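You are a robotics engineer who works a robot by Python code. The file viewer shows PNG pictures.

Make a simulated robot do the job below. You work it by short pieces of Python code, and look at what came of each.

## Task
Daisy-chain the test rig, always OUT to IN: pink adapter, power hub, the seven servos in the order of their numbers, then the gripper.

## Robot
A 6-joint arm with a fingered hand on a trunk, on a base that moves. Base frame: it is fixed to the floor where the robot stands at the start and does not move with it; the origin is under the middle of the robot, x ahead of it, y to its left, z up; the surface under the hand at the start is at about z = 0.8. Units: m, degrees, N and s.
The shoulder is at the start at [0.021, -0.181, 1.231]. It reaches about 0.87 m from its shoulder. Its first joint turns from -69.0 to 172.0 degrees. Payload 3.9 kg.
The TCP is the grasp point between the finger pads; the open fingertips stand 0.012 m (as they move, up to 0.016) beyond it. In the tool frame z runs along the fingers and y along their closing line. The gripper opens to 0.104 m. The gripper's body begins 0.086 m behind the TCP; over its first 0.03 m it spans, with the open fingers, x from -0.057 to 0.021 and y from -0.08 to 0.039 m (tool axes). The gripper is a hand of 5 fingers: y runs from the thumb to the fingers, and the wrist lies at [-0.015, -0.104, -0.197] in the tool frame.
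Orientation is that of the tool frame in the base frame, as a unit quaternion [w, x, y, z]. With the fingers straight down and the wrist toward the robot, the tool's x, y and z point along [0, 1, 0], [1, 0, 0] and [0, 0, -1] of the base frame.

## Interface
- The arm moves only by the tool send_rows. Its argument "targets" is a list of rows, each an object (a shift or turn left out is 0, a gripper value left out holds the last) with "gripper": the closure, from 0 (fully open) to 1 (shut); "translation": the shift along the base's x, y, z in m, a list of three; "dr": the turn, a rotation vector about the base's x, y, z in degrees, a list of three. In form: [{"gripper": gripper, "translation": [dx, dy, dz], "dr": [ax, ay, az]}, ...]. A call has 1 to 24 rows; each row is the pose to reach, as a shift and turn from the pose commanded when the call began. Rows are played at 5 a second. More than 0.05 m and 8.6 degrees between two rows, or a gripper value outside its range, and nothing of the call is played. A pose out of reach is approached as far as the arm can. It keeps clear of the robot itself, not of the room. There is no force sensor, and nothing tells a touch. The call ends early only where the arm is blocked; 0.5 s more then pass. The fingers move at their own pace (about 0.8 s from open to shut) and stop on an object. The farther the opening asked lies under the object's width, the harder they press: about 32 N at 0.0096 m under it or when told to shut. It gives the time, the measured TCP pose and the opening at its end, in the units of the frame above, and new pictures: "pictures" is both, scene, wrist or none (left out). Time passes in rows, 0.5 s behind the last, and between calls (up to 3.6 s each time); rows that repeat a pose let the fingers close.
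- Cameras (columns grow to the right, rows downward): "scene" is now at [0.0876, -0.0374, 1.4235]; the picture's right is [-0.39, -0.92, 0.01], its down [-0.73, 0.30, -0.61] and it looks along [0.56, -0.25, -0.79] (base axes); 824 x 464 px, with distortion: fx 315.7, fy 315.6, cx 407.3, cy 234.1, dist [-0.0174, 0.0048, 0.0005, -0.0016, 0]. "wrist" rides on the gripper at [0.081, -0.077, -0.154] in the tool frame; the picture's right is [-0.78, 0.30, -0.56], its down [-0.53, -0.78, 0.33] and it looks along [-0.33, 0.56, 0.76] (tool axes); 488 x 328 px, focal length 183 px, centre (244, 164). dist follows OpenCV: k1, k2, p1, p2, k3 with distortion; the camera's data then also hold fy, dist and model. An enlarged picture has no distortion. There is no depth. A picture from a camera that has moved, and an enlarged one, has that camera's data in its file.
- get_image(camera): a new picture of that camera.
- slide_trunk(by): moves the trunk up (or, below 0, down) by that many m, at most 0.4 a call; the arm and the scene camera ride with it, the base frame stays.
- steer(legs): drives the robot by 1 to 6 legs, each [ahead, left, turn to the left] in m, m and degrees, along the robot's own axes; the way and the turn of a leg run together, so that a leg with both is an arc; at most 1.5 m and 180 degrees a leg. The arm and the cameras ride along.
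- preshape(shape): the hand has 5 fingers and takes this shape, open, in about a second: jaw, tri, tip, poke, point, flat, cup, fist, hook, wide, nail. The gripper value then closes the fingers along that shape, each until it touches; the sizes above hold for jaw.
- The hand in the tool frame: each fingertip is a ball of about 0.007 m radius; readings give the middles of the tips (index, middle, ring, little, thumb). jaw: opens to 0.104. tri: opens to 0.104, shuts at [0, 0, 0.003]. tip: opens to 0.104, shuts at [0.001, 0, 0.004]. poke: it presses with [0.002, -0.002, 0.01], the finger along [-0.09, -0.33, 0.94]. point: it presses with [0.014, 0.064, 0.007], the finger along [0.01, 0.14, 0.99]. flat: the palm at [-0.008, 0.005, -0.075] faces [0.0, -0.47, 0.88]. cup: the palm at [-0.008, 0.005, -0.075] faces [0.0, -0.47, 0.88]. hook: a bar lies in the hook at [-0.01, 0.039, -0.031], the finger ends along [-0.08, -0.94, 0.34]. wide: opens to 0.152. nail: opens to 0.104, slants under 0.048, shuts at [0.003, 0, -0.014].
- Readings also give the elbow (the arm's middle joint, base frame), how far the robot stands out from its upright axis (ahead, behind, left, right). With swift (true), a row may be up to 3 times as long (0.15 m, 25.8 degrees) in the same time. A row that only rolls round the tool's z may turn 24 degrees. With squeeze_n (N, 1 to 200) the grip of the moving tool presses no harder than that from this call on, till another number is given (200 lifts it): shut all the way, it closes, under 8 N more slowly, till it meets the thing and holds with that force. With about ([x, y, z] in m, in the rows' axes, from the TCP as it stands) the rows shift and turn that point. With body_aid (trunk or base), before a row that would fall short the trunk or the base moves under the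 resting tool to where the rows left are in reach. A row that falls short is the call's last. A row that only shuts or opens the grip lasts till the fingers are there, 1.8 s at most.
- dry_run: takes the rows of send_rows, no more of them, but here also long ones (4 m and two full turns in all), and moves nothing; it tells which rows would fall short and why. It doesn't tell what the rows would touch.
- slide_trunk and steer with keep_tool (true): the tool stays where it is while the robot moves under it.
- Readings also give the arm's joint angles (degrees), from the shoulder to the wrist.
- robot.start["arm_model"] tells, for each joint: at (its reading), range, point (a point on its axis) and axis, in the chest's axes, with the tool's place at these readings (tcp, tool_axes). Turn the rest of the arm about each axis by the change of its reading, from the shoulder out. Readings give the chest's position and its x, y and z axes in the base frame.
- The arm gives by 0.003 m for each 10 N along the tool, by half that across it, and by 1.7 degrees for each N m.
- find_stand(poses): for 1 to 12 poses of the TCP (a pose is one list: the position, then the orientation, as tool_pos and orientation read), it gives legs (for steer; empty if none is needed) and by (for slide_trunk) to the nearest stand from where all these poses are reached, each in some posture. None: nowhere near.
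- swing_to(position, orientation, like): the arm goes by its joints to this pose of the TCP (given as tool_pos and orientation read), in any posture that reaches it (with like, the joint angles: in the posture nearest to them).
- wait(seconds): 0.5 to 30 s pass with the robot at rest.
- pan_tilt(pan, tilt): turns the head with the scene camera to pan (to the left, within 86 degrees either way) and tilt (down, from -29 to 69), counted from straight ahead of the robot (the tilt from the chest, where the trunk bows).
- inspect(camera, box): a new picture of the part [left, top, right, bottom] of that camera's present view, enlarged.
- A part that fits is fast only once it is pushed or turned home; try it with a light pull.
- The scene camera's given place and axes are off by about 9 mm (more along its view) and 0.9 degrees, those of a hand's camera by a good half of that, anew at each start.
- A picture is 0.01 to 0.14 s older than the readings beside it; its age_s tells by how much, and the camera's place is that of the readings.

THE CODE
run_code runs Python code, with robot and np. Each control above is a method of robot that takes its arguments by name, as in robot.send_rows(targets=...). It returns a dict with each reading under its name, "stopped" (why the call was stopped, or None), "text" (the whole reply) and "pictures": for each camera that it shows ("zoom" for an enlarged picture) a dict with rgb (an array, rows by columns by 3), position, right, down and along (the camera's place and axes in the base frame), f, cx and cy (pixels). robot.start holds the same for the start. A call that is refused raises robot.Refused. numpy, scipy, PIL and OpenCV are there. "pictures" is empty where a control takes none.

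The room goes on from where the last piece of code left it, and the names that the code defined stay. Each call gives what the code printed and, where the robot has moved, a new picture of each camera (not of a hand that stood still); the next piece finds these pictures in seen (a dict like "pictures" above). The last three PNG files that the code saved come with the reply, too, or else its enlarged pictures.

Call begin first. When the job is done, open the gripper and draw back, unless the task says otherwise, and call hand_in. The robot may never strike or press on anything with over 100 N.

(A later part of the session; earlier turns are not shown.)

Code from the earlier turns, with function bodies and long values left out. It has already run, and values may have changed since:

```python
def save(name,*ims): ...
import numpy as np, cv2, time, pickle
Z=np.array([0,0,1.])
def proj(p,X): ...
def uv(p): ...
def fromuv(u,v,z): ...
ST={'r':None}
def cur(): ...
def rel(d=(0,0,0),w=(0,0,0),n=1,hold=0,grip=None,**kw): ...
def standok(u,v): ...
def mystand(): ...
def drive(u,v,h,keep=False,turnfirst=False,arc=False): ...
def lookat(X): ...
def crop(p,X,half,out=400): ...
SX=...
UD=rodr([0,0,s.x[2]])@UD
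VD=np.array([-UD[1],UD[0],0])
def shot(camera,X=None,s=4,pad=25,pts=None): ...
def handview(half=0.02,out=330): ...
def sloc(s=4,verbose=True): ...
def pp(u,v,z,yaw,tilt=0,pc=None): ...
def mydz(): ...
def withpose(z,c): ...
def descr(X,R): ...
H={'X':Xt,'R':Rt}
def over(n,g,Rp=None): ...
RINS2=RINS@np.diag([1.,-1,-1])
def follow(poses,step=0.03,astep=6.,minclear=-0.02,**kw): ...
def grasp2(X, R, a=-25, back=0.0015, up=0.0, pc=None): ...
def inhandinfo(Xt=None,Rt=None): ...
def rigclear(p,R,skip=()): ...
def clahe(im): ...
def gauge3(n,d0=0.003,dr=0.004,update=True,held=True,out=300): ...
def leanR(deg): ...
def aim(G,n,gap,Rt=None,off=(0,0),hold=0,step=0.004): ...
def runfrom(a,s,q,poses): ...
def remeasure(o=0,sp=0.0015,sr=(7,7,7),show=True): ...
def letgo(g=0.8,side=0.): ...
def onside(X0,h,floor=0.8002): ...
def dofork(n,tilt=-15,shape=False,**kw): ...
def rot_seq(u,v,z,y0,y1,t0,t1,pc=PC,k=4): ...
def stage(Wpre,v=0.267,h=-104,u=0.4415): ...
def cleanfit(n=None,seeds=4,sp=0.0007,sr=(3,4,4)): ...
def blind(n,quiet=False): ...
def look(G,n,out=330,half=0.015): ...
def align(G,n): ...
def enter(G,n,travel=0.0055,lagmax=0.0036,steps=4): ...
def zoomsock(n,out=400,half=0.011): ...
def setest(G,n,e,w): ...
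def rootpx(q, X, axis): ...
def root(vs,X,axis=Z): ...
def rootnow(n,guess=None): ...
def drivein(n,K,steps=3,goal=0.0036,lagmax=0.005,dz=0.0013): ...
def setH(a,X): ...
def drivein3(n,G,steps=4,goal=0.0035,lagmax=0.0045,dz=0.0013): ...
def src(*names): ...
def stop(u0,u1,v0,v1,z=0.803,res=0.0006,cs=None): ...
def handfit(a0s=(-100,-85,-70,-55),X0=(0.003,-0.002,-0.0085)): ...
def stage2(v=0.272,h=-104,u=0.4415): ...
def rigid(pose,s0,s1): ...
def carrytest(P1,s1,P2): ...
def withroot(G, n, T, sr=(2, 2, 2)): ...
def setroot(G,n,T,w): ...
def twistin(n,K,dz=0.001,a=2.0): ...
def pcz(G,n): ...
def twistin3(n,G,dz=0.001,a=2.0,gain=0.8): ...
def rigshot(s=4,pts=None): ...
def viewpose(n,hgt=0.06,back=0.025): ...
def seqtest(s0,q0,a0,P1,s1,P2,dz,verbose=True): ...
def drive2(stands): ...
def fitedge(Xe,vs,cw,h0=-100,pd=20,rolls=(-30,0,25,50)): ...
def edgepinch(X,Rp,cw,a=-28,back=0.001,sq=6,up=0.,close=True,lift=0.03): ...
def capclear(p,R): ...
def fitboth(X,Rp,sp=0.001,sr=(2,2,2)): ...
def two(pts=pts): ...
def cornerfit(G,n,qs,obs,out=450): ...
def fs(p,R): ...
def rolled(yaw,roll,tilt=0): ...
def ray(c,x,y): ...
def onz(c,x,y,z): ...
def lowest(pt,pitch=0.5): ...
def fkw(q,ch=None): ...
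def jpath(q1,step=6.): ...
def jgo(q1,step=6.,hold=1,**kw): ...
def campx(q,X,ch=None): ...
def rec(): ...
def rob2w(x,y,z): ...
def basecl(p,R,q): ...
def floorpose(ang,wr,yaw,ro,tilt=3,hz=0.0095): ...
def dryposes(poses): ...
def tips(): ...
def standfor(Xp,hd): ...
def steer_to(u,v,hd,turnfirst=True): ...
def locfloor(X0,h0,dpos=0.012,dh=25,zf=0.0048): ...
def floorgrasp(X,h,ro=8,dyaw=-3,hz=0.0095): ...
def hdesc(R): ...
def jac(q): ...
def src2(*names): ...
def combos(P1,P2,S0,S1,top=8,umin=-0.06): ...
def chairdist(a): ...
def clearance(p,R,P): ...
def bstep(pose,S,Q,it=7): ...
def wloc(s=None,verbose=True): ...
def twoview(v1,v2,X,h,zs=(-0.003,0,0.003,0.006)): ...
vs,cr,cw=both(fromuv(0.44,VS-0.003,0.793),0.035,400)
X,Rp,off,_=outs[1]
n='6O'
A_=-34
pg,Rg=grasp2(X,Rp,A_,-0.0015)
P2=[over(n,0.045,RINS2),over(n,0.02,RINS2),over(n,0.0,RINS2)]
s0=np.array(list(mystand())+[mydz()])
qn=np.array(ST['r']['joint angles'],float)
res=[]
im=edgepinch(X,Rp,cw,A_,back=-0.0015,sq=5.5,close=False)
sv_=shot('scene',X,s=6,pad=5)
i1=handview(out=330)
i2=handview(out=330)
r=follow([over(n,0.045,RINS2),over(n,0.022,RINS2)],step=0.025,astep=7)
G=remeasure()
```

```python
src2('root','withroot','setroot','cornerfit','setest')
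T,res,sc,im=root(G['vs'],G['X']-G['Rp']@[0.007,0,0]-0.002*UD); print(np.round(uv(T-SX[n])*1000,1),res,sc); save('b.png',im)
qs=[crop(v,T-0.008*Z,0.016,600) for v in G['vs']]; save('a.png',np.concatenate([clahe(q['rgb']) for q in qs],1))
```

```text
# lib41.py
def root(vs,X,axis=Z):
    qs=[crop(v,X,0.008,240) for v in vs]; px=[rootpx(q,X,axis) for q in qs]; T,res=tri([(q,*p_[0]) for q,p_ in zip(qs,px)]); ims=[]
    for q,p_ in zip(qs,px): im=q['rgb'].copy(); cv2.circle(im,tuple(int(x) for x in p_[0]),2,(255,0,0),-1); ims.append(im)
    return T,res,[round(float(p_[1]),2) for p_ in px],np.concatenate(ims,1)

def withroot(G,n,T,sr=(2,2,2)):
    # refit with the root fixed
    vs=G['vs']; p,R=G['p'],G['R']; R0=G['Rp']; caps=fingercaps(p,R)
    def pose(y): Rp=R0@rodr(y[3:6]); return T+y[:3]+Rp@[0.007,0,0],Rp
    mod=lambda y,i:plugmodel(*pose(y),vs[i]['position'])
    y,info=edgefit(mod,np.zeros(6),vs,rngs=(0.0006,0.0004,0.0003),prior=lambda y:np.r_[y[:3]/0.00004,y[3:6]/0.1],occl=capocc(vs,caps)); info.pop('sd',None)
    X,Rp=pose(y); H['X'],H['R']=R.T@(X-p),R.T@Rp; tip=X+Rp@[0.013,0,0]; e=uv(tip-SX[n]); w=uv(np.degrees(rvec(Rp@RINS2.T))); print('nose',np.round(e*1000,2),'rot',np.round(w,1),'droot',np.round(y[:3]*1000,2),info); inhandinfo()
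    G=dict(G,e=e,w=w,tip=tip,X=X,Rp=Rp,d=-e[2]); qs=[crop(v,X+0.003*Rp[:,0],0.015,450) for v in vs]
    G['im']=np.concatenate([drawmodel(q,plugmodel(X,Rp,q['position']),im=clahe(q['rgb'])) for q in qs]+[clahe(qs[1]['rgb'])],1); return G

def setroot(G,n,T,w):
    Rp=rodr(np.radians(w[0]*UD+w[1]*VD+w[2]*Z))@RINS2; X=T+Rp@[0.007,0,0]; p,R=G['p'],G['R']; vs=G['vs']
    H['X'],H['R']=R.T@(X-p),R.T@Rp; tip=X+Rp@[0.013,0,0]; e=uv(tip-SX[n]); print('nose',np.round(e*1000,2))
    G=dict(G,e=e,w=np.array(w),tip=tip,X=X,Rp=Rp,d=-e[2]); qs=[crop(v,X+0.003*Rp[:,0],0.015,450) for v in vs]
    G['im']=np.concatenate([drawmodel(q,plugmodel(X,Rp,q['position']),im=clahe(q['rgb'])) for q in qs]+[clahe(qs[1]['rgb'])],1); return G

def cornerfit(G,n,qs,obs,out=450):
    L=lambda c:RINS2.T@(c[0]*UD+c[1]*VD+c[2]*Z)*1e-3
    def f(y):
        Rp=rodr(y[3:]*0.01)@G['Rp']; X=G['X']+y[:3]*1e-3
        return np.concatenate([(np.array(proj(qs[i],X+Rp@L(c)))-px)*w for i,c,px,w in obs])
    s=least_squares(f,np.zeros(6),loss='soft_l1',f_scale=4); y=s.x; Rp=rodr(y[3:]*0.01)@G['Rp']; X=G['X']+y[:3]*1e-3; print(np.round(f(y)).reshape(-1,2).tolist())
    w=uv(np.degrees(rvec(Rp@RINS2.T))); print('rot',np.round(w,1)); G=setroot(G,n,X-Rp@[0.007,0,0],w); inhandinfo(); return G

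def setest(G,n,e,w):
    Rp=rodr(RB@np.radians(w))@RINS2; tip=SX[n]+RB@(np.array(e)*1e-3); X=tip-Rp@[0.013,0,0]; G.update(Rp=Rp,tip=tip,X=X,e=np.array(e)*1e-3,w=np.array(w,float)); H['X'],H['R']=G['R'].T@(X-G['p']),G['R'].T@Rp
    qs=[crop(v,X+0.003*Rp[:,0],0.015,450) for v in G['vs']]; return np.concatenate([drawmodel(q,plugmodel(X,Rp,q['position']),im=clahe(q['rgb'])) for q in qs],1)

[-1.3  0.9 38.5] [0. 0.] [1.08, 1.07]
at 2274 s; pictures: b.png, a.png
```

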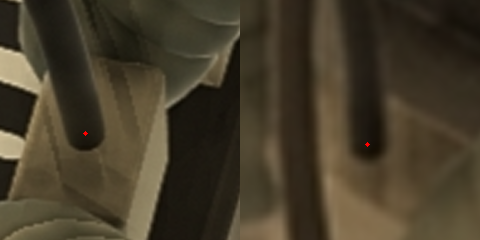

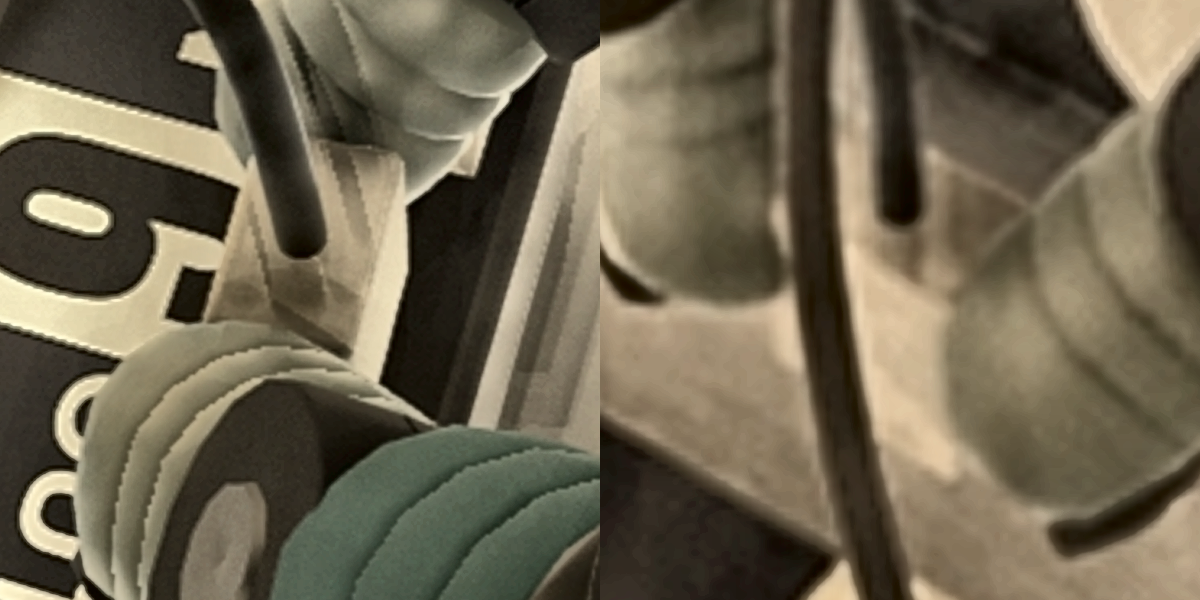

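```python
G=setroot(G,n,T,[0,0,0])
obs=[(0,(0,0,6.9),proj(qs[0],T),2),(1,(0,0,6.9),proj(qs[1],T),2),(0,(-5.8,3.6,6.8),(402,153),1),(0,(5.8,3.6,6.8),(352,357),0.7),(0,(-5.8,3.6,-6.8),(410,272),1),(1,(4.4,-1.8,-12.9),(350,480),1),(1,(-5.8,-3.6,-6.8),(178,352),0.7),(1,(-5.8,-3.6,6.8),(172,203),0.7),(1,(5.8,3.6,6.8),(432,207),0.5)]
G=cornerfit(G,n,qs,obs); save('a.png',G['im'])
G2=withroot(G,n,T); save('b.png',G2['im'])
```

```text
nose [-1.31  0.91 18.54]
[[3.0, 0.0], [-0.0, -0.0], [-0.0, 2.0], [-9.0, -0.0], [-2.0, -8.0], [5.0, 1.0], [-0.0, -2.0], [-0.0, 1.0], [-2.0, 2.0]]
rot [3.4 1.  0.1]
nose [-1.72  2.14 18.57]
in tool [-1.1  2.1  4.7] a -37.3 yaw 0.6 roll 0.6 | tips in plug frame [-3.   8.9 -0.6] [ -3.2 -14.2   0.6] w 0.0127
nose [-2.31  1.95 18.58] rot [ 2.3  2.7 -2.5] droot [0.21 0.02 0.  ] {'n': 62, 'vis': 87, 'inl': 49, 'med': 0.33}
in tool [-1.1  2.3  4.7] a -36.3 yaw 2.2 roll -2.1 | tips in plug frame [-2.8  8.7 -1. ] [ -3.6 -14.3   1.2] w 0.0127
at 2274 s; pictures: a.png, b.png
```

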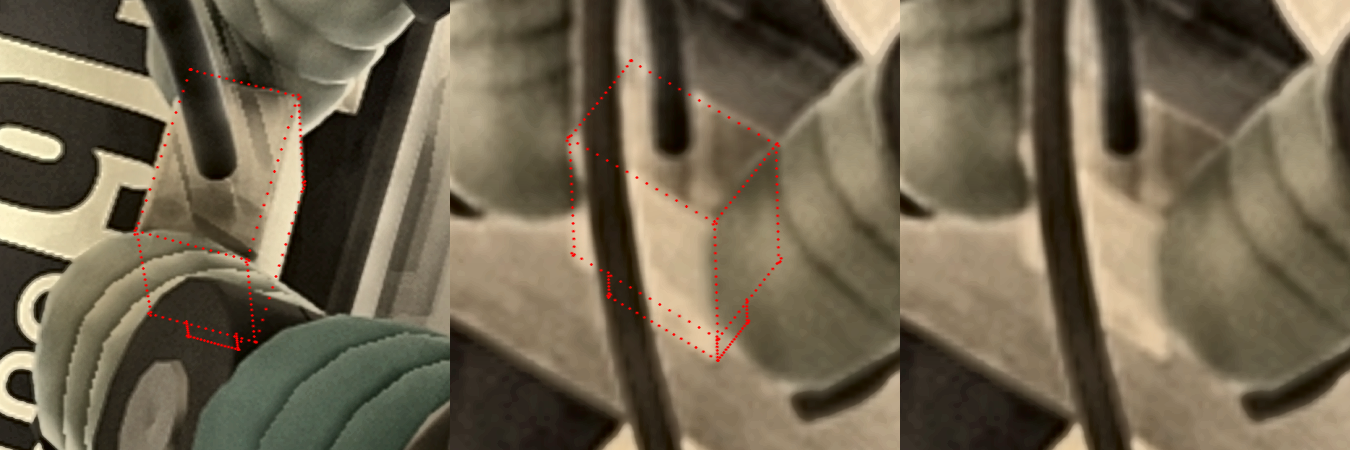

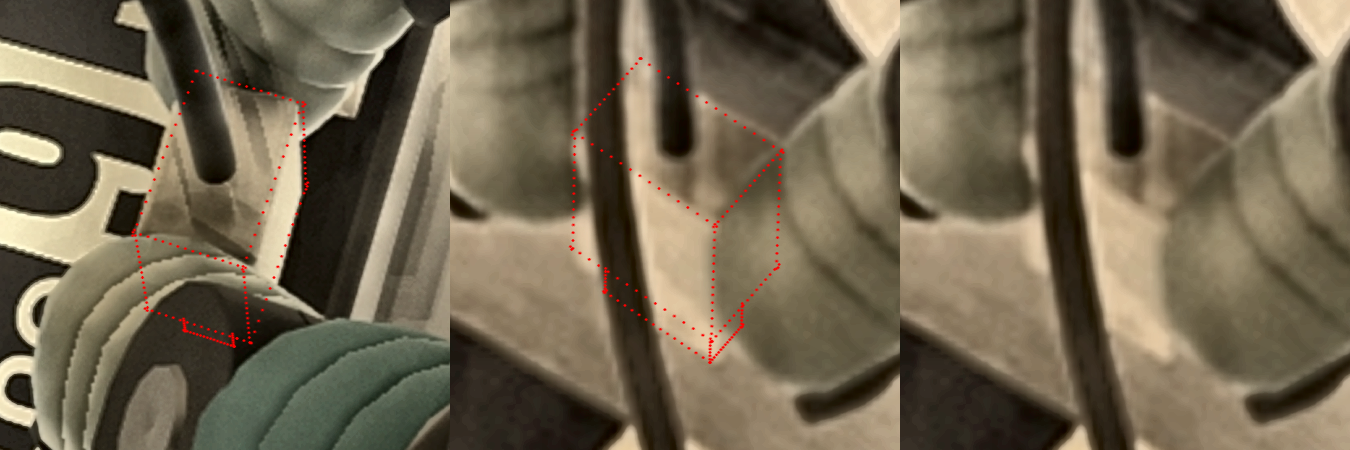

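```python
H['X'],H['R']=G['R'].T@(G['X']-G['p']),G['R'].T@G['Rp']
aim(G,n,0.004,leanR(1),hold=0,step=0.005); G=blind(n); look(G,n)
T,res,sc,im=root(G['vs'],G['X']-G['Rp']@[0.007,0,0]); print('root',np.round(uv(T-SX[n])*1000,2),'model',np.round(uv(G['X']-G['Rp']@[0.007,0,0]-SX[n])*1000,2),res,sc,ST['r']['grip_width'])
G=setroot(G,n,T,G['w']); save('a.png',G['im'])
qs=[crop(v,T-0.012*Z,0.016,600) for v in G['vs']]; save('b.png',np.concatenate([clahe(q['rgb']) for q in qs],1))
```

```text
6O nose [-0.28 -0.09  3.  ] rot [ 0.9 -0.1  0.2] (12, 0.15)
root [-0.16 -0.3  23.37] model [-0.3  -0.41 23.  ] [0.0001 0.0001] [1.05, 1.18] 0.0127
nose [-0.14  0.02  3.37]
at 2276 s; pictures: scene, wrist, a.png, b.png
```

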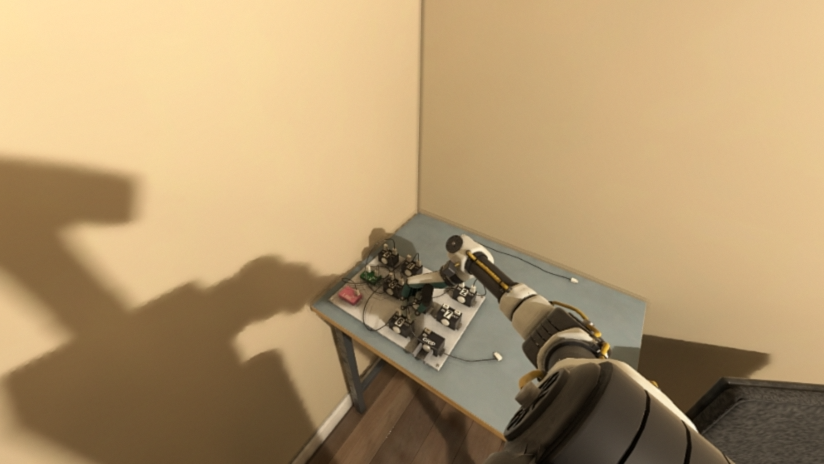

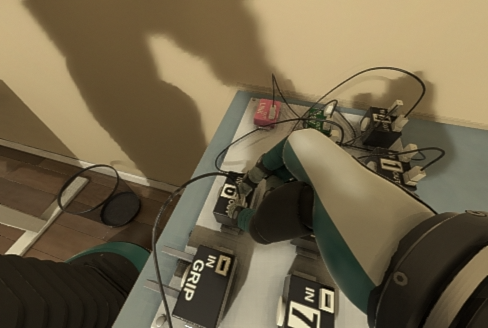

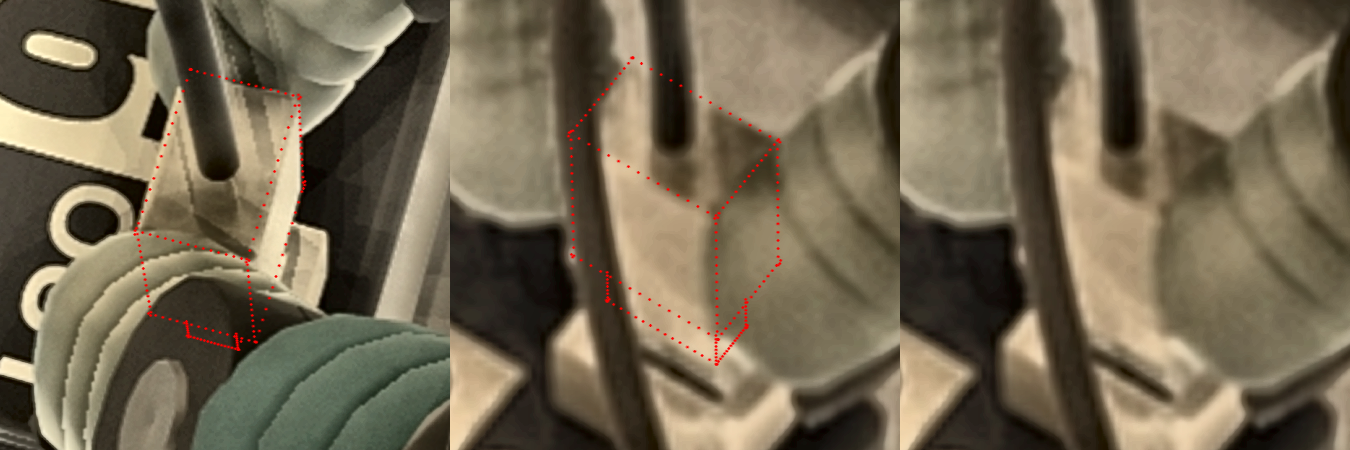

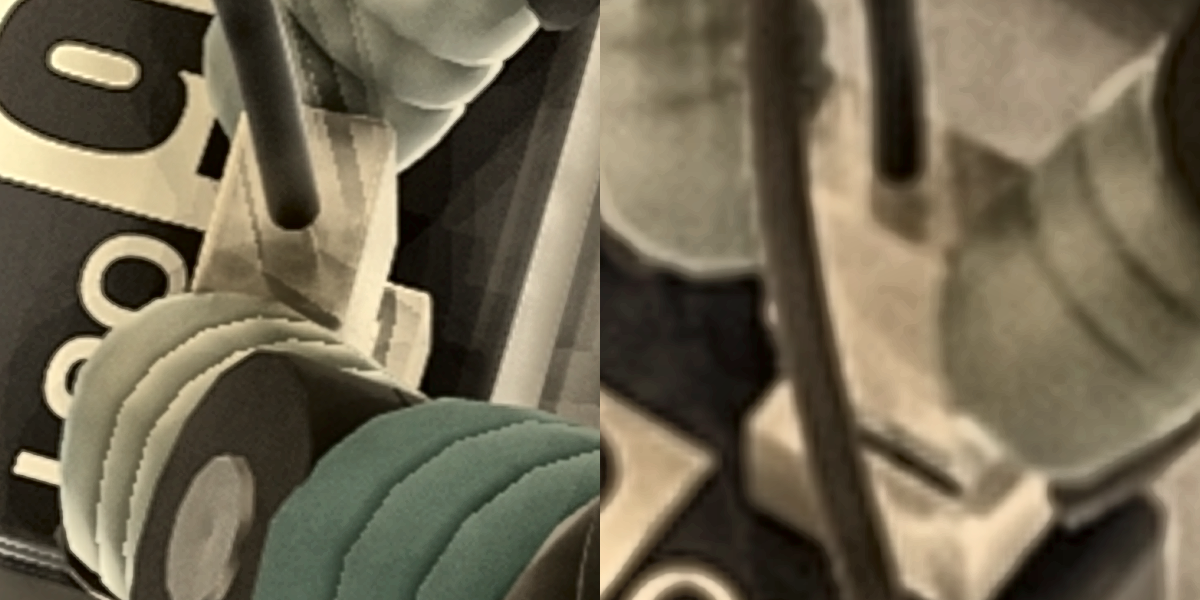

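```python
G=align(G,n); G=enter(G,n,steps=0); K=rootnow(n); save('b.png',np.concatenate([G['im'],cv2.resize(G['seq'],(600,300))],1))
```

```text
6O nose [ 0.14 -0.46  1.73] rot [ 0.9 -0.1  0.2] (12, 0.19)
6O nose [ 0.25 -0.41  1.76] rot [ 0.9 -0.1  0.2] (12, 0.17)
6O nose [0.02 1.08 1.11] rot [ 1.  -0.1  0.1] (12, 0.17)
6O nose [-0.39  0.14  0.73] rot [ 1.  -0.1  0.2] (12, 0.15)
6O nose [-0.05 -0.54 -0.14] rot [ 1.  -0.1  0.2] (12, 0.19)
      lag 1.3
6O depth 0.5 rot [ 3.1 -2.2 -0.8] q 0.74 w 0.0128 pinch [ 2.3 -1.7 15.8]
root [-0.2 -1.2 20.4] depth -0.5 res 0.11 [1.19, 1.11] pinch [ 2.3 -1.7 15.8] 0.0128
at 2280 s; pictures: scene, wrist, b.png
```

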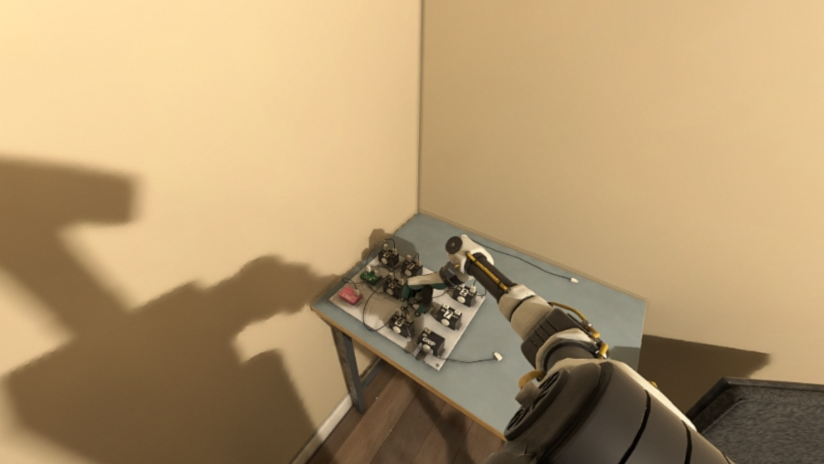

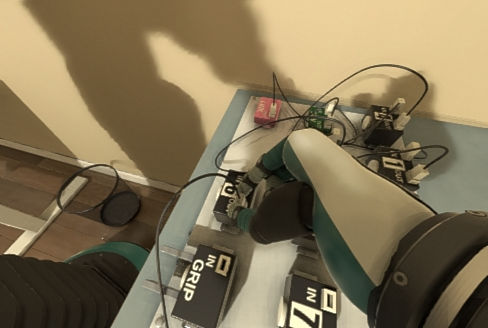

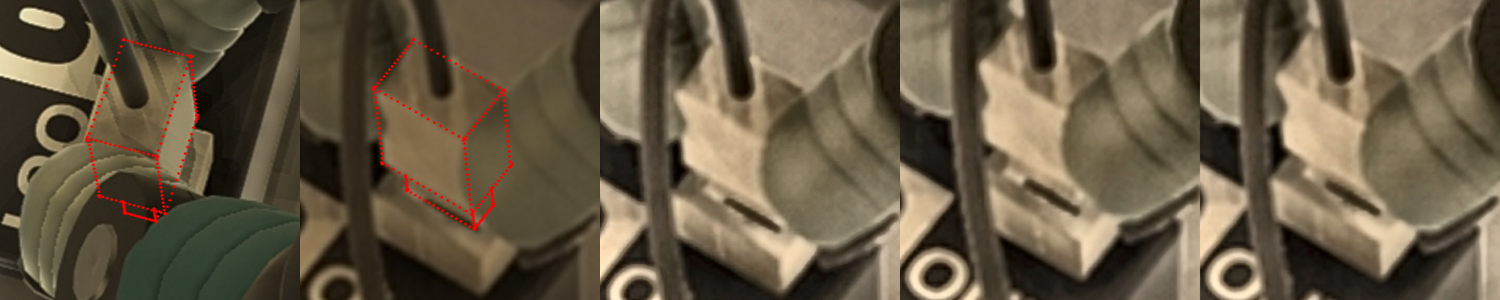

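```python
G=blind(n); look(G,n); T=K['T']
G=setroot(G,n,T,[3.5,-1.5,-0.5]); G=withroot(G,n,T); save('a.png',G['im'])
qs=[crop(v,SX[n]+0.008*Z,0.016,600) for v in G['vs']]; 
im=clahe(qs[1]['rgb']).copy()
for a_,b_ in [(-4.5,-1.85),(4.5,-1.85),(4.5,1.85)]:
    cv2.circle(im,tuple(int(x) for x in proj(qs[1],SX[n]+a_*1e-3*UD+b_*1e-3*VD)),2,(0,255,0),-1)
save('b.png',np.concatenate([clahe(qs[0]['rgb']),im],1))
```

```text
6O nose [-0.05 -0.54 -0.16] rot [ 1.  -0.1  0.2] (12, 0.19)
nose [ 0.34 -0.01  0.47]
nose [-0.29  0.22  0.46] rot [ 4.2  0.5 -2.8] droot [-0.03 -0.02 -0.01] {'n': 61, 'vis': 72, 'inl': 48, 'med': 0.32}
in tool [-0.6  2.1  3.8] a -40.6 yaw 1.0 roll -2.4 | tips in plug frame [-2.   8.8 -1. ] [ -2.9 -13.8  -0.4] w 0.0128
at 2280 s; pictures: a.png, b.png
```

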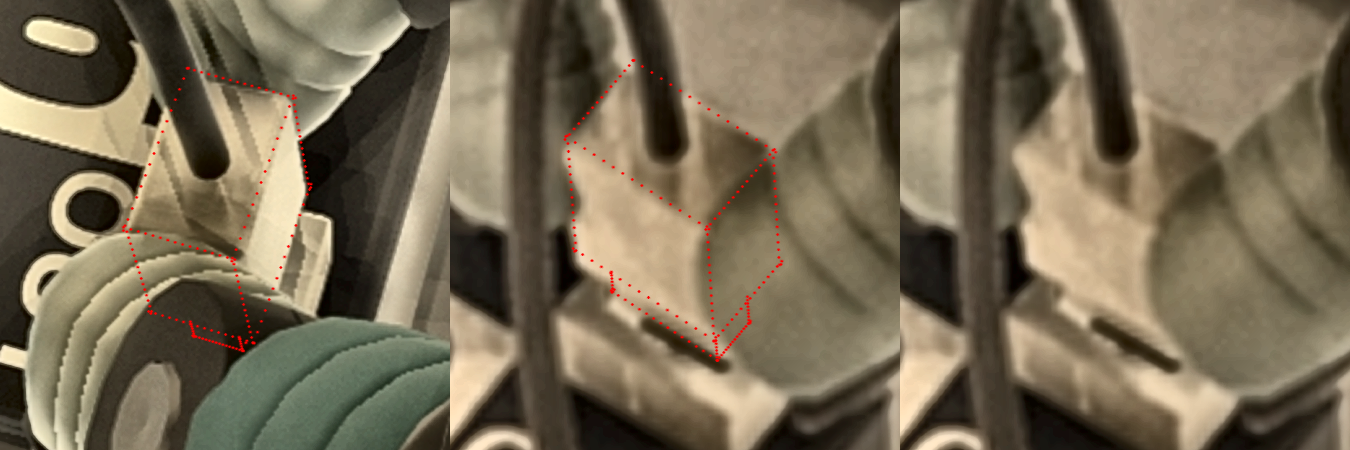

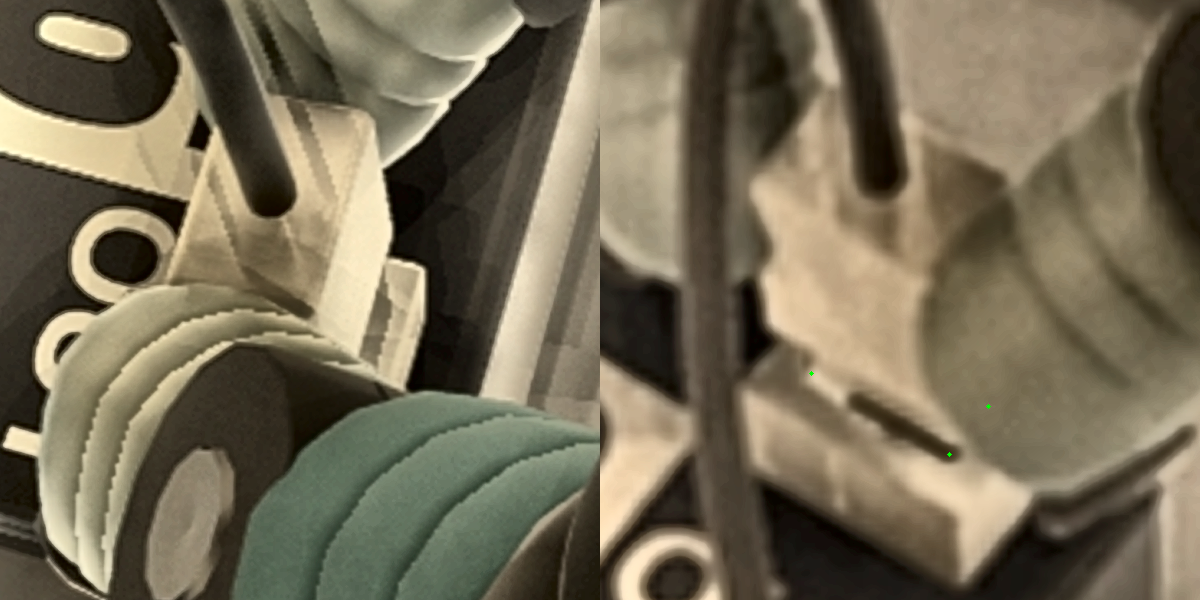

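```python
G=setroot(G,n,T,[5.0,0,-0.5])
rel((H['lag']+0.0015)*Z,n=2); G=blind(n)
aim(G,n,0.002,leanR(0),off=(0,-0.0001)); G=blind(n); look(G,n)
T,res,sc,im=root(G['vs'],G['X']-G['Rp']@[0.007,0,0]); print('root',np.round(uv(T-SX[n])*1000,2),'model',np.round(uv(G['X']-G['Rp']@[0.007,0,0]-SX[n])*1000,2),res,sc,ST['r']['grip_width'])
G=setroot(G,n,T,G['w']); save('a.png',G['im'])
G2=withroot(dict(G),n,T); save('b.png',G2['im'])
```

```text
nose [-0.19  0.51  0.5 ]
6O nose [-0.27  0.84  2.84] rot [ 5.  -0.  -0.5] (12, 0.17)
6O nose [ 0.54 -1.02  1.78] rot [-0.2  0.2 -0. ] (12, 0.16)
root [ 0.74 -0.83 21.31] model [ 0.59 -0.96 21.78] [0.0001 0.0001] [1.15, 1.25] 0.0128
nose [ 0.69 -0.89  1.31]
nose [ 1.5  -2.22  1.36] rot [-3.9 -2.3 -3.5] droot [-0.01 -0.01 -0.01] {'n': 70, 'vis': 83, 'inl': 55, 'med': 0.25}
in tool [-0.8  1.6  4.3] a -37.5 yaw -1.6 roll -3.7 | tips in plug frame [-2.9  9.2 -1.2] [ -2.6 -13.5  -0.1] w 0.0128
at 2281 s; pictures: scene, wrist, a.png, b.png
```

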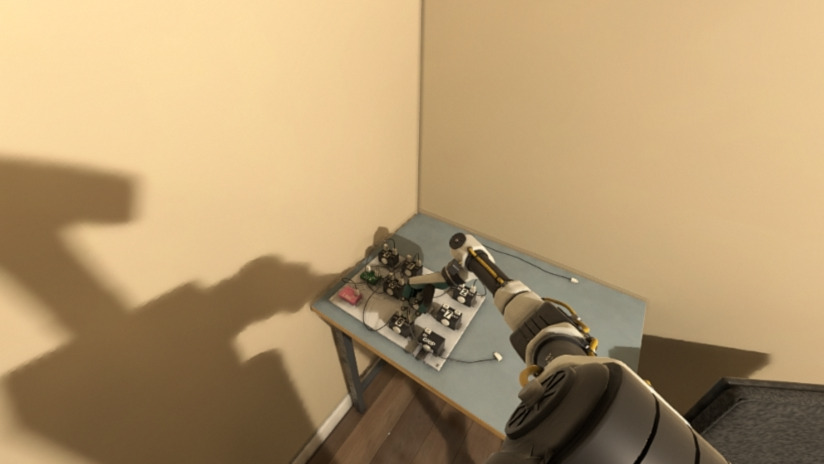

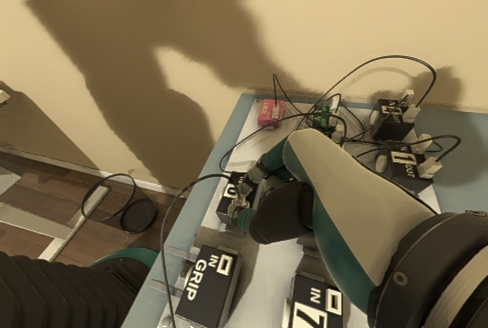

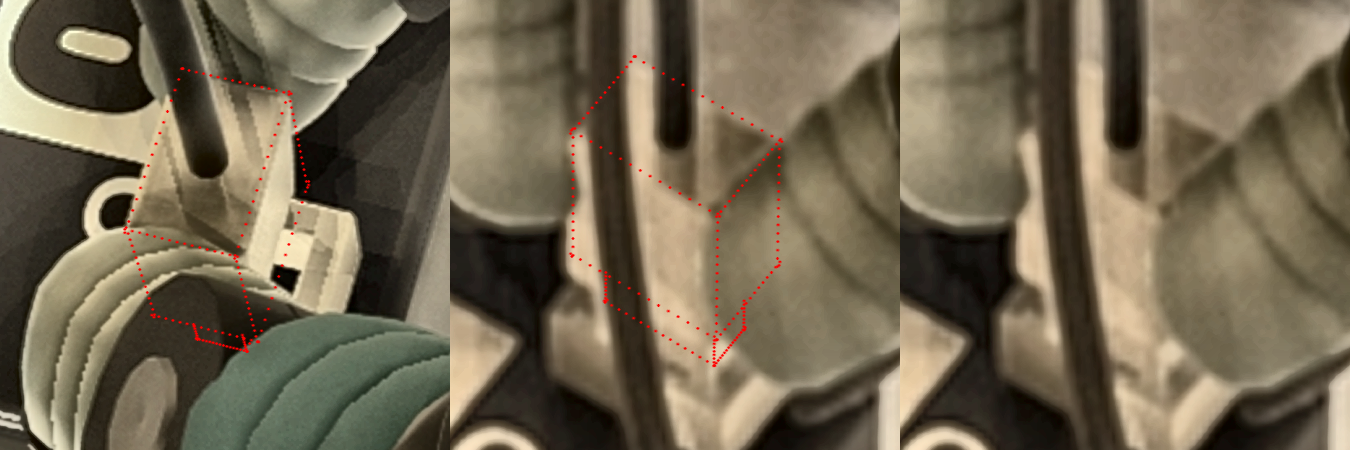

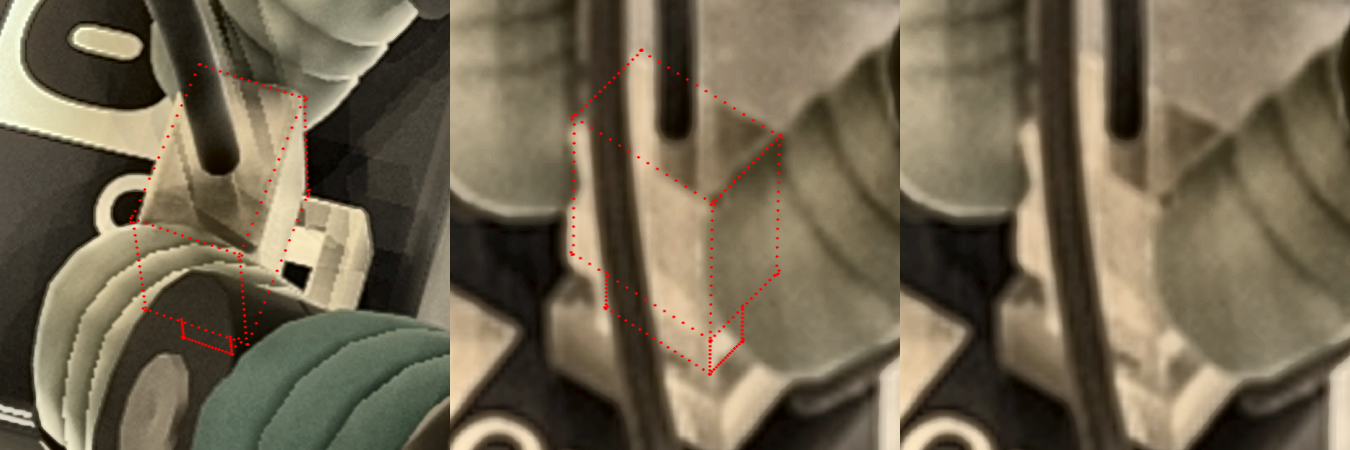

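```python
G=setroot(G,n,T,[-4.0,-0.5,-0.5]); inhandinfo()
aim(G,n,0.0022,leanR(0.5)); G=blind(n); look(G,n)
T,res,sc,im=root(G['vs'],G['X']-G['Rp']@[0.007,0,0]); print('root',np.round(uv(T-SX[n])*1000,2),'model',np.round(uv(G['X']-G['Rp']@[0.007,0,0]-SX[n])*1000,2),res,sc,ST['r']['grip_width'])
G=setroot(G,n,T,G['w']); save('a.png',G['im']); HX,HR=H['X'].copy(),H['R'].copy()
G2=withroot(dict(G),n,T); save('b.png',G2['im']); H['X'],H['R']=HX,HR
```

```text
nose [ 0.91 -2.22  1.36]
in tool [-0.8  1.8  4.3] a -37.5 yaw 0.0 roll -0.6 | tips in plug frame [-2.6  9.1 -0.7] [ -3.  -13.6  -0.8] w 0.0128
6O nose [ 0.24 -0.2   2.  ] rot [ 0.7 -0.1  0. ] (12, 0.16)
root [ 0.31 -0.67 22.06] model [ 0.21 -0.43 22.  ] [0.0001 0.0001] [1.16, 1.18] 0.0128
nose [ 0.34 -0.44  2.07]
nose [ 0.59 -0.76  2.04] rot [-0.4 -0.8  2.7] droot [ 0.03 -0.02 -0.03] {'n': 54, 'vis': 73, 'inl': 48, 'med': 0.18}
in tool [-0.5  1.6  4.5] a -36.5 yaw -0.6 roll 2.0 | tips in plug frame [-2.7  9.3  0. ] [ -2.8 -13.4  -1.1] w 0.0128
at 2282 s; pictures: scene, wrist, a.png, b.png
```

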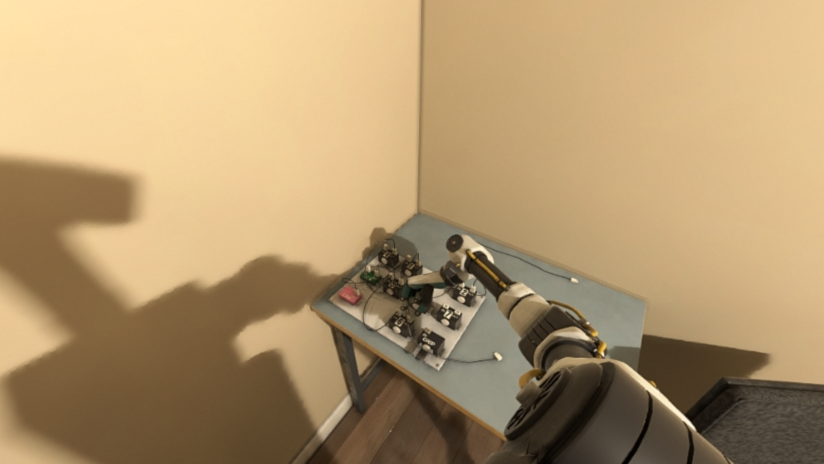

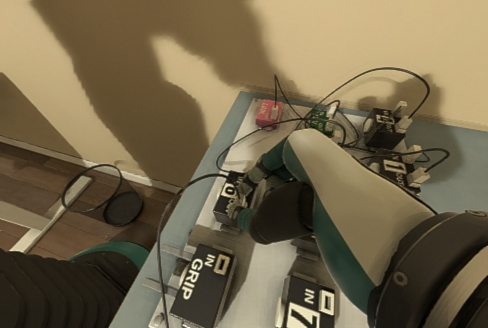

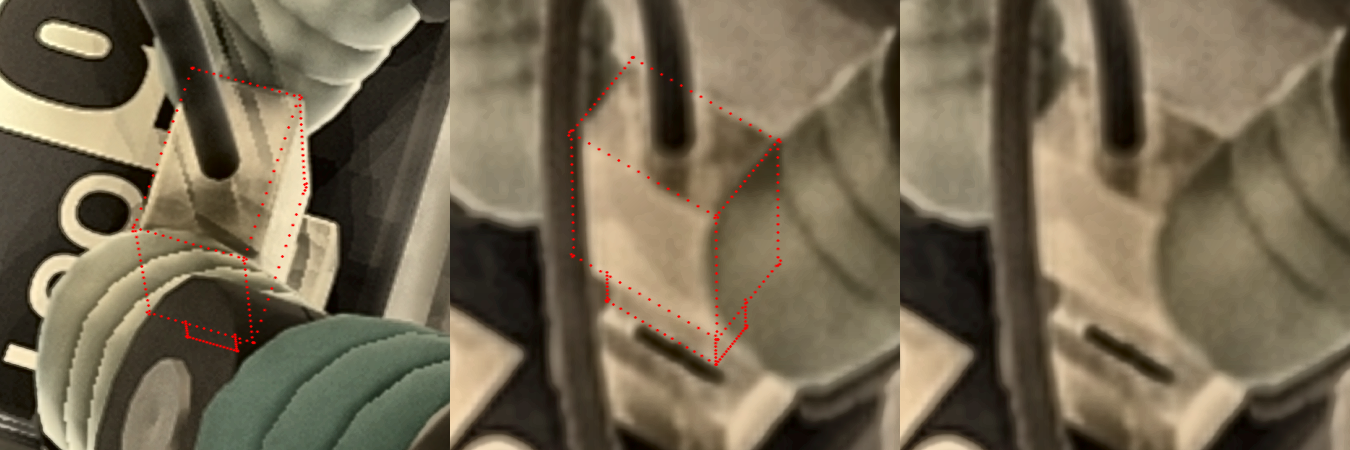

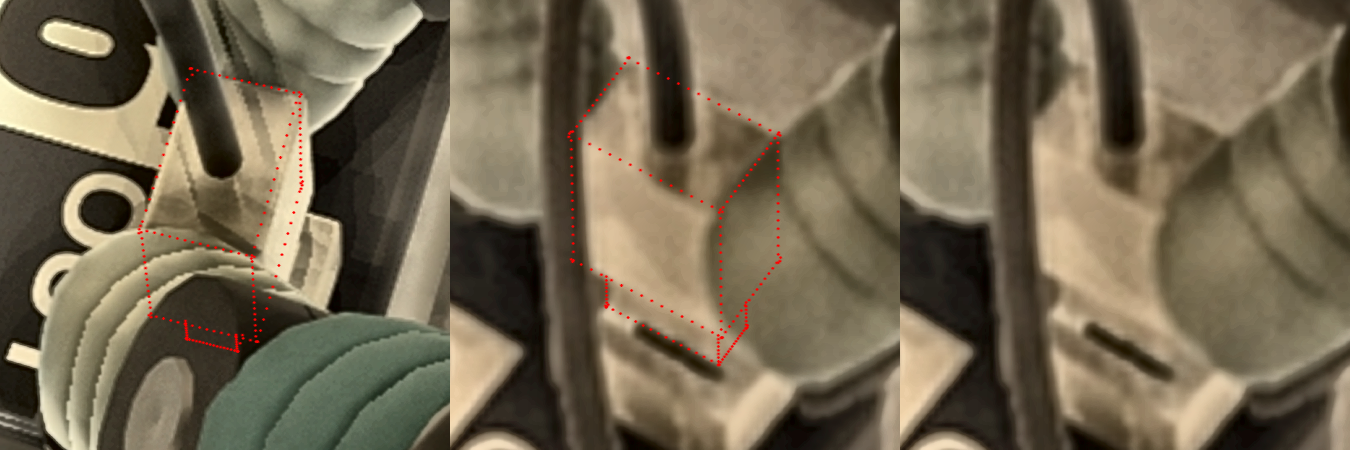

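```python
ims=[]
for k in range(5):
    e=G['e']; tgt=np.array([0,-0.0001])
    ok=np.abs(e[:2]-tgt).max()<0.00028
    if ok and e[2]<0.0016: break
    d=0.55*(tgt-e[:2]); dz=max(e[2]-0.0011,0)*0.7
    rel(d[0]*UD+d[1]*VD-dz*Z); G=blind(n)
z0=G['e'][2]; dz=z0+0.0014
rel(-dz*Z,n=4); G=blind(n); H['lag']=dz-(z0-G['e'][2]); print('lag',H['lag'])
K=rootnow(n); G=gauge3(n,d0=0.001,dr=0.002,update=False); save('a.png',G['im'])
```

```text
6O nose [-0.32 -0.14  1.53] rot [ 0.6 -0.   0. ] (12, 0.16)
6O nose [-0.35 -0.08  1.58] rot [ 0.6 -0.   0. ] (12, 0.14)
6O nose [-0.35 -0.08  1.56] rot [ 0.6 -0.   0. ] (12, 0.17)
6O nose [-0.25  0.5   1.13] rot [ 0.6 -0.  -0. ] (12, 0.16)
6O nose [-0.31 -0.37  0.64] rot [0.6 0.  0. ] (12, 0.16)
6O nose [-0.08  0.49 -0.8 ] rot [ 0.6  0.  -0. ] (12, 0.15)
lag 0.0005958448054202304
root [-0.2  0.5 19.8] depth 0.2 res 0.16 [1.12, 1.19] pinch [ 2.1 -0.2 14.9] 0.0126
6O depth 1.4 rot [ 0.3 -2.7 -1.3] q 0.62 w 0.0126 pinch [ 2.1 -0.2 14.9]
at 2285 s; pictures: scene, wrist, a.png
```

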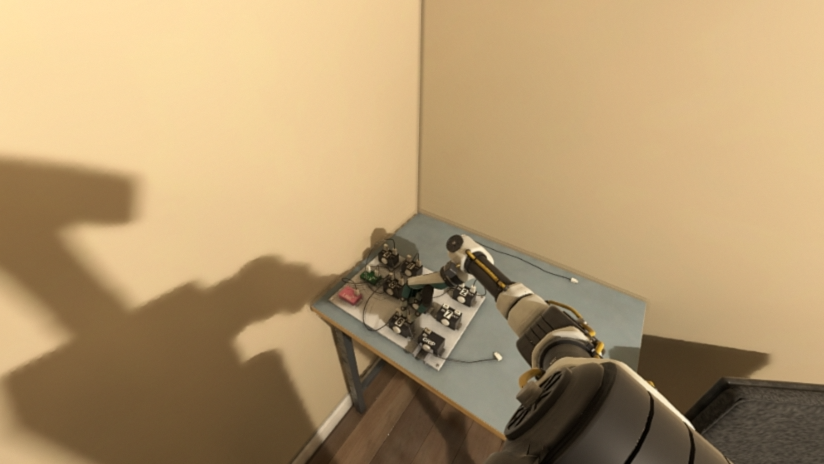

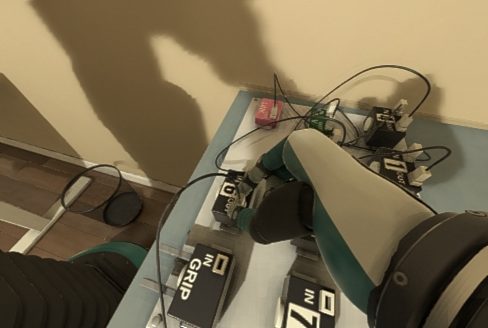

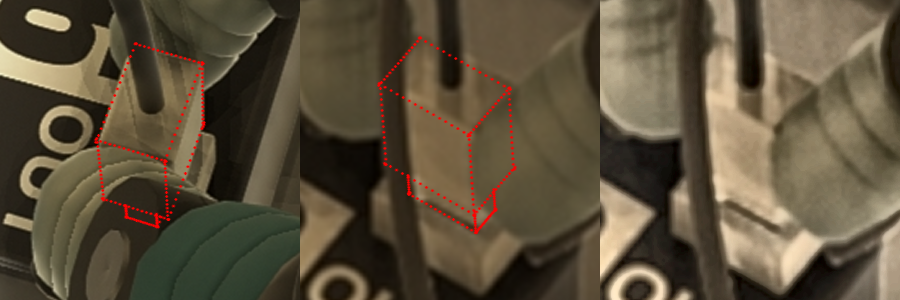

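```python
ims=[]
K=twistin(n,K,0.0009,2); ims.append(K['pic'])
r=rel(grip=1.0,hold=0,squeeze_n=10); K=rootnow(n)
for k in range(2):
    K=twistin(n,K,0.0011,2); ims.append(K['pic'])
    if K['d']>0.0034 or H['lag']>0.004: break
save('a.png',np.concatenate(ims,1))
```

```text
root [-0.  -0.2 19.8] depth 0.2 res 0.12 [1.2, 1.16] pinch [ 2.2 -0.7 14.5] 0.0126
     lag 1.1
root [ 0.1 -0.2 19.5] depth 0.5 res 0.07 [1.17, 1.17] pinch [ 1.9  0.  14.4] 0.0121
root [ 0.  -0.7 19.4] depth 0.6 res 0.04 [1.19, 1.17] pinch [ 1.9 -0.3 13.9] 0.0115
     lag 1.7
root [ 0.3 -0.7 18.9] depth 1.1 res 0.03 [1.21, 1.17] pinch [ 2.2 -0.2 13.4] 0.0115
     lag 2.2
at 2289 s; pictures: scene, wrist, a.png
```

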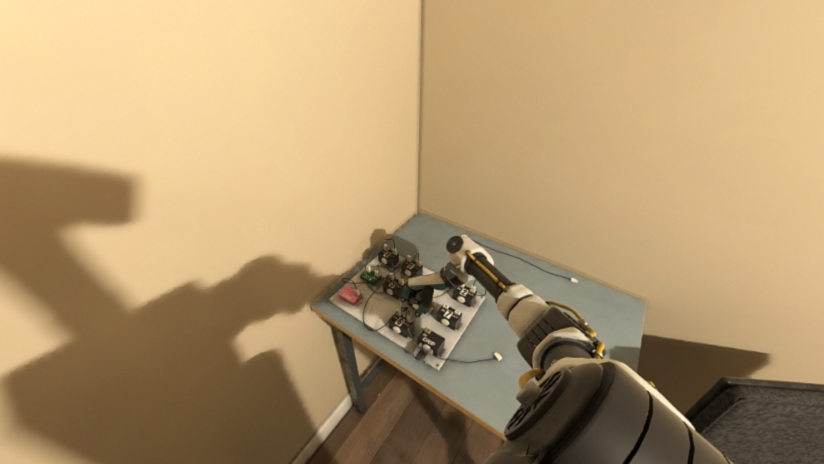

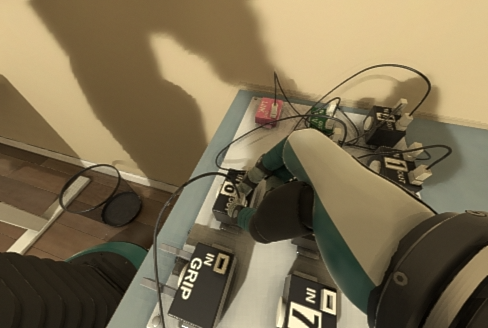

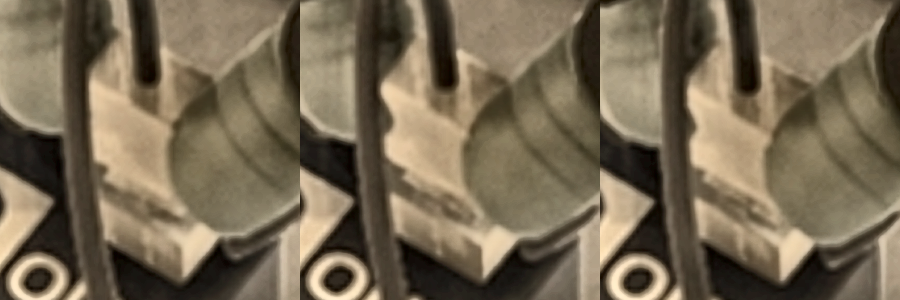

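```python
ims=[]
for k in range(4):
    K=twistin(n,K,0.0011,2); ims.append(K['pic'])
    if K['d']>0.0045 or H['lag']>0.0048: break
save('a.png',np.concatenate(ims,1))
```

```text
root [-0.1 -0.4 18. ] depth 2.0 res 0.08 [1.2, 1.16] pinch [ 1.8 -0.5 12.5] 0.0115
     lag 2.4
root [-0.6  0.1 17.5] depth 2.5 res 0.11 [1.2, 1.17] pinch [ 1.6  0.3 11.9] 0.0112
     lag 3.0
root [-1.  -0.9 16.9] depth 3.0 res 0.12 [1.27, 1.21] pinch [ 1.6 -0.7 10.8] 0.0113
     lag 2.9
root [-0.4  1.  16.9] depth 3.0 res 0.11 [1.14, 1.2] pinch [ 2.1  0.8 10.3] 0.0113
     lag 3.5
at 2293 s; pictures: scene, wrist, a.png
```

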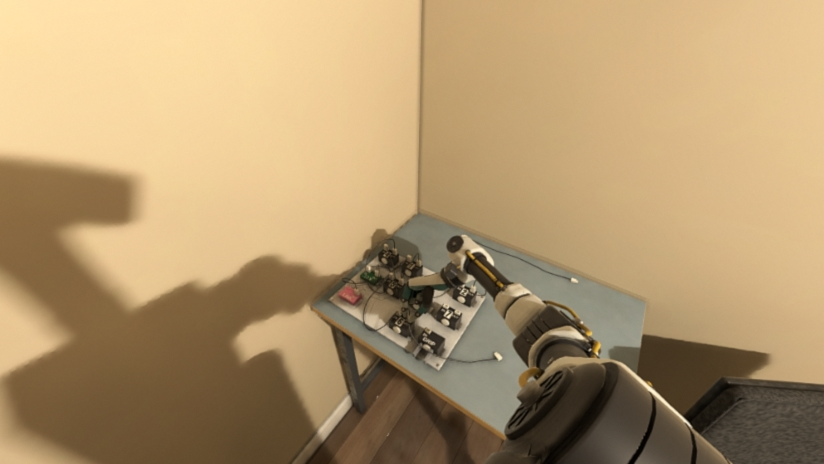

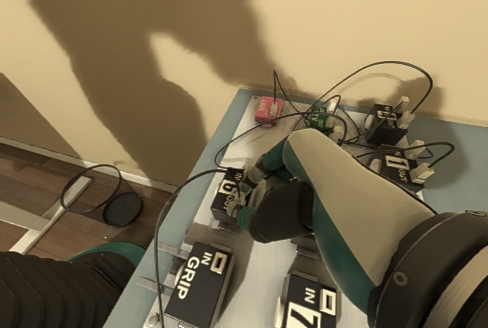

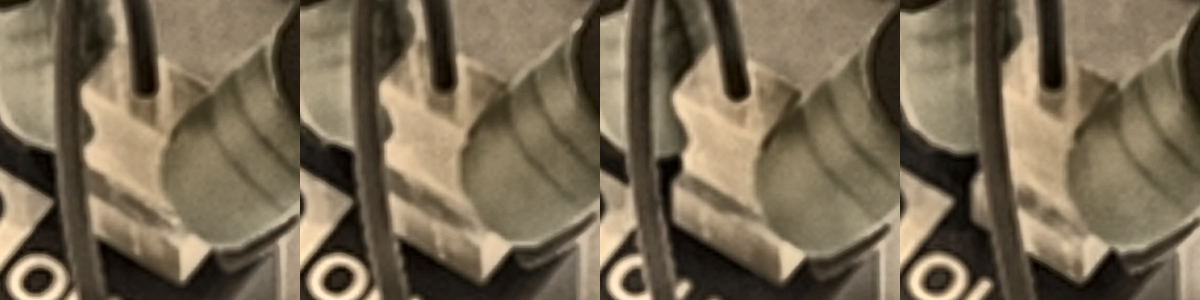

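```python
ims=[]
for k in range(2):
    K=twistin(n,K,0.001,2); ims.append(K['pic'])
    if K['d']>0.0042 or H['lag']>0.005 or K['pc'][2]<0.0082: break
save('a.png',np.concatenate(ims,1))
```

```text
root [-0.   0.  15.1] depth 4.9 res 0.01 [1.2, 1.21] pinch [ 2.5 -0.1  8.8] 0.0113
     lag 3.1
at 2294 s; pictures: scene, wrist, a.png
```

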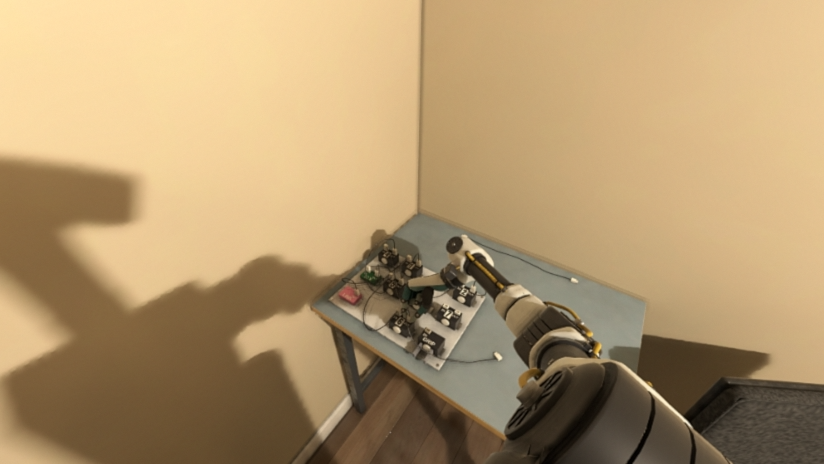

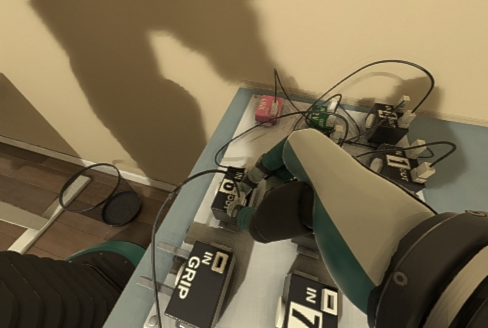

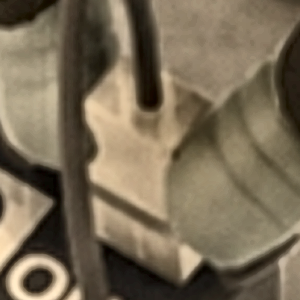

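```python
letgo(0.85,0.001)
K=rootnow(n,SX[n]+0.015*Z)
if K['d']>0.003:
    im=dofork(n,shape=True,start=0.0175); save('a.png',im); K=rootnow(n,SX[n]+0.015*Z)
RP=[fromuv(-0.3,0.24,0.8),fromuv(0.2,0.26,0.8),fromuv(-0.25,0.54,0.93),fromuv(0.15,0.54,0.85)]
save('b.png',rigshot(4,RP))
```

```text
root [ 1.4 -0.3 14.8] depth 5.1 res 0.02 [1.09, 1.22] pinch [ 5.4 14.5 37.1] 0.0176
route [('move', 0, 5, 52)] end q [2, 42, 0, 84, 69, -57, -21] (0.018, 'index-6I')
fork [ 0.2  0.1 19.6] 0.003
    [ 0.  -0.4 17.2] lag -0.3 0.0027
    [ 0.6  0.4 16. ] lag 0.4 0.0034
    [ 0.6  0.4 15.8] lag 2.2 0.0036
    [ 0.1  0.2 15.5] lag 4.0 0.0037
    [ 0.6  0.7 14.8] lag 5.3 0.0043
    [ 0.9  0.7 15.1] lag 7.5 0.0046
    [-0.6  1.4 12.7] lag 7.1 0.0053
    [-0.8  1.3 13.3] lag 9.7 0.0058
6O depth 5.9 rot [-1.5 -0.8  2.4] q 0.72 w 0.0231 pinch [ 0.4 21.5 51.4]
root [-0.3 -0.1 14.1] depth 5.9 res 0.02 [1.03, 1.21] pinch [ 0.4 21.5 51.4] 0.0231
at 2317 s; pictures: scene, wrist, a.png, b.png
```

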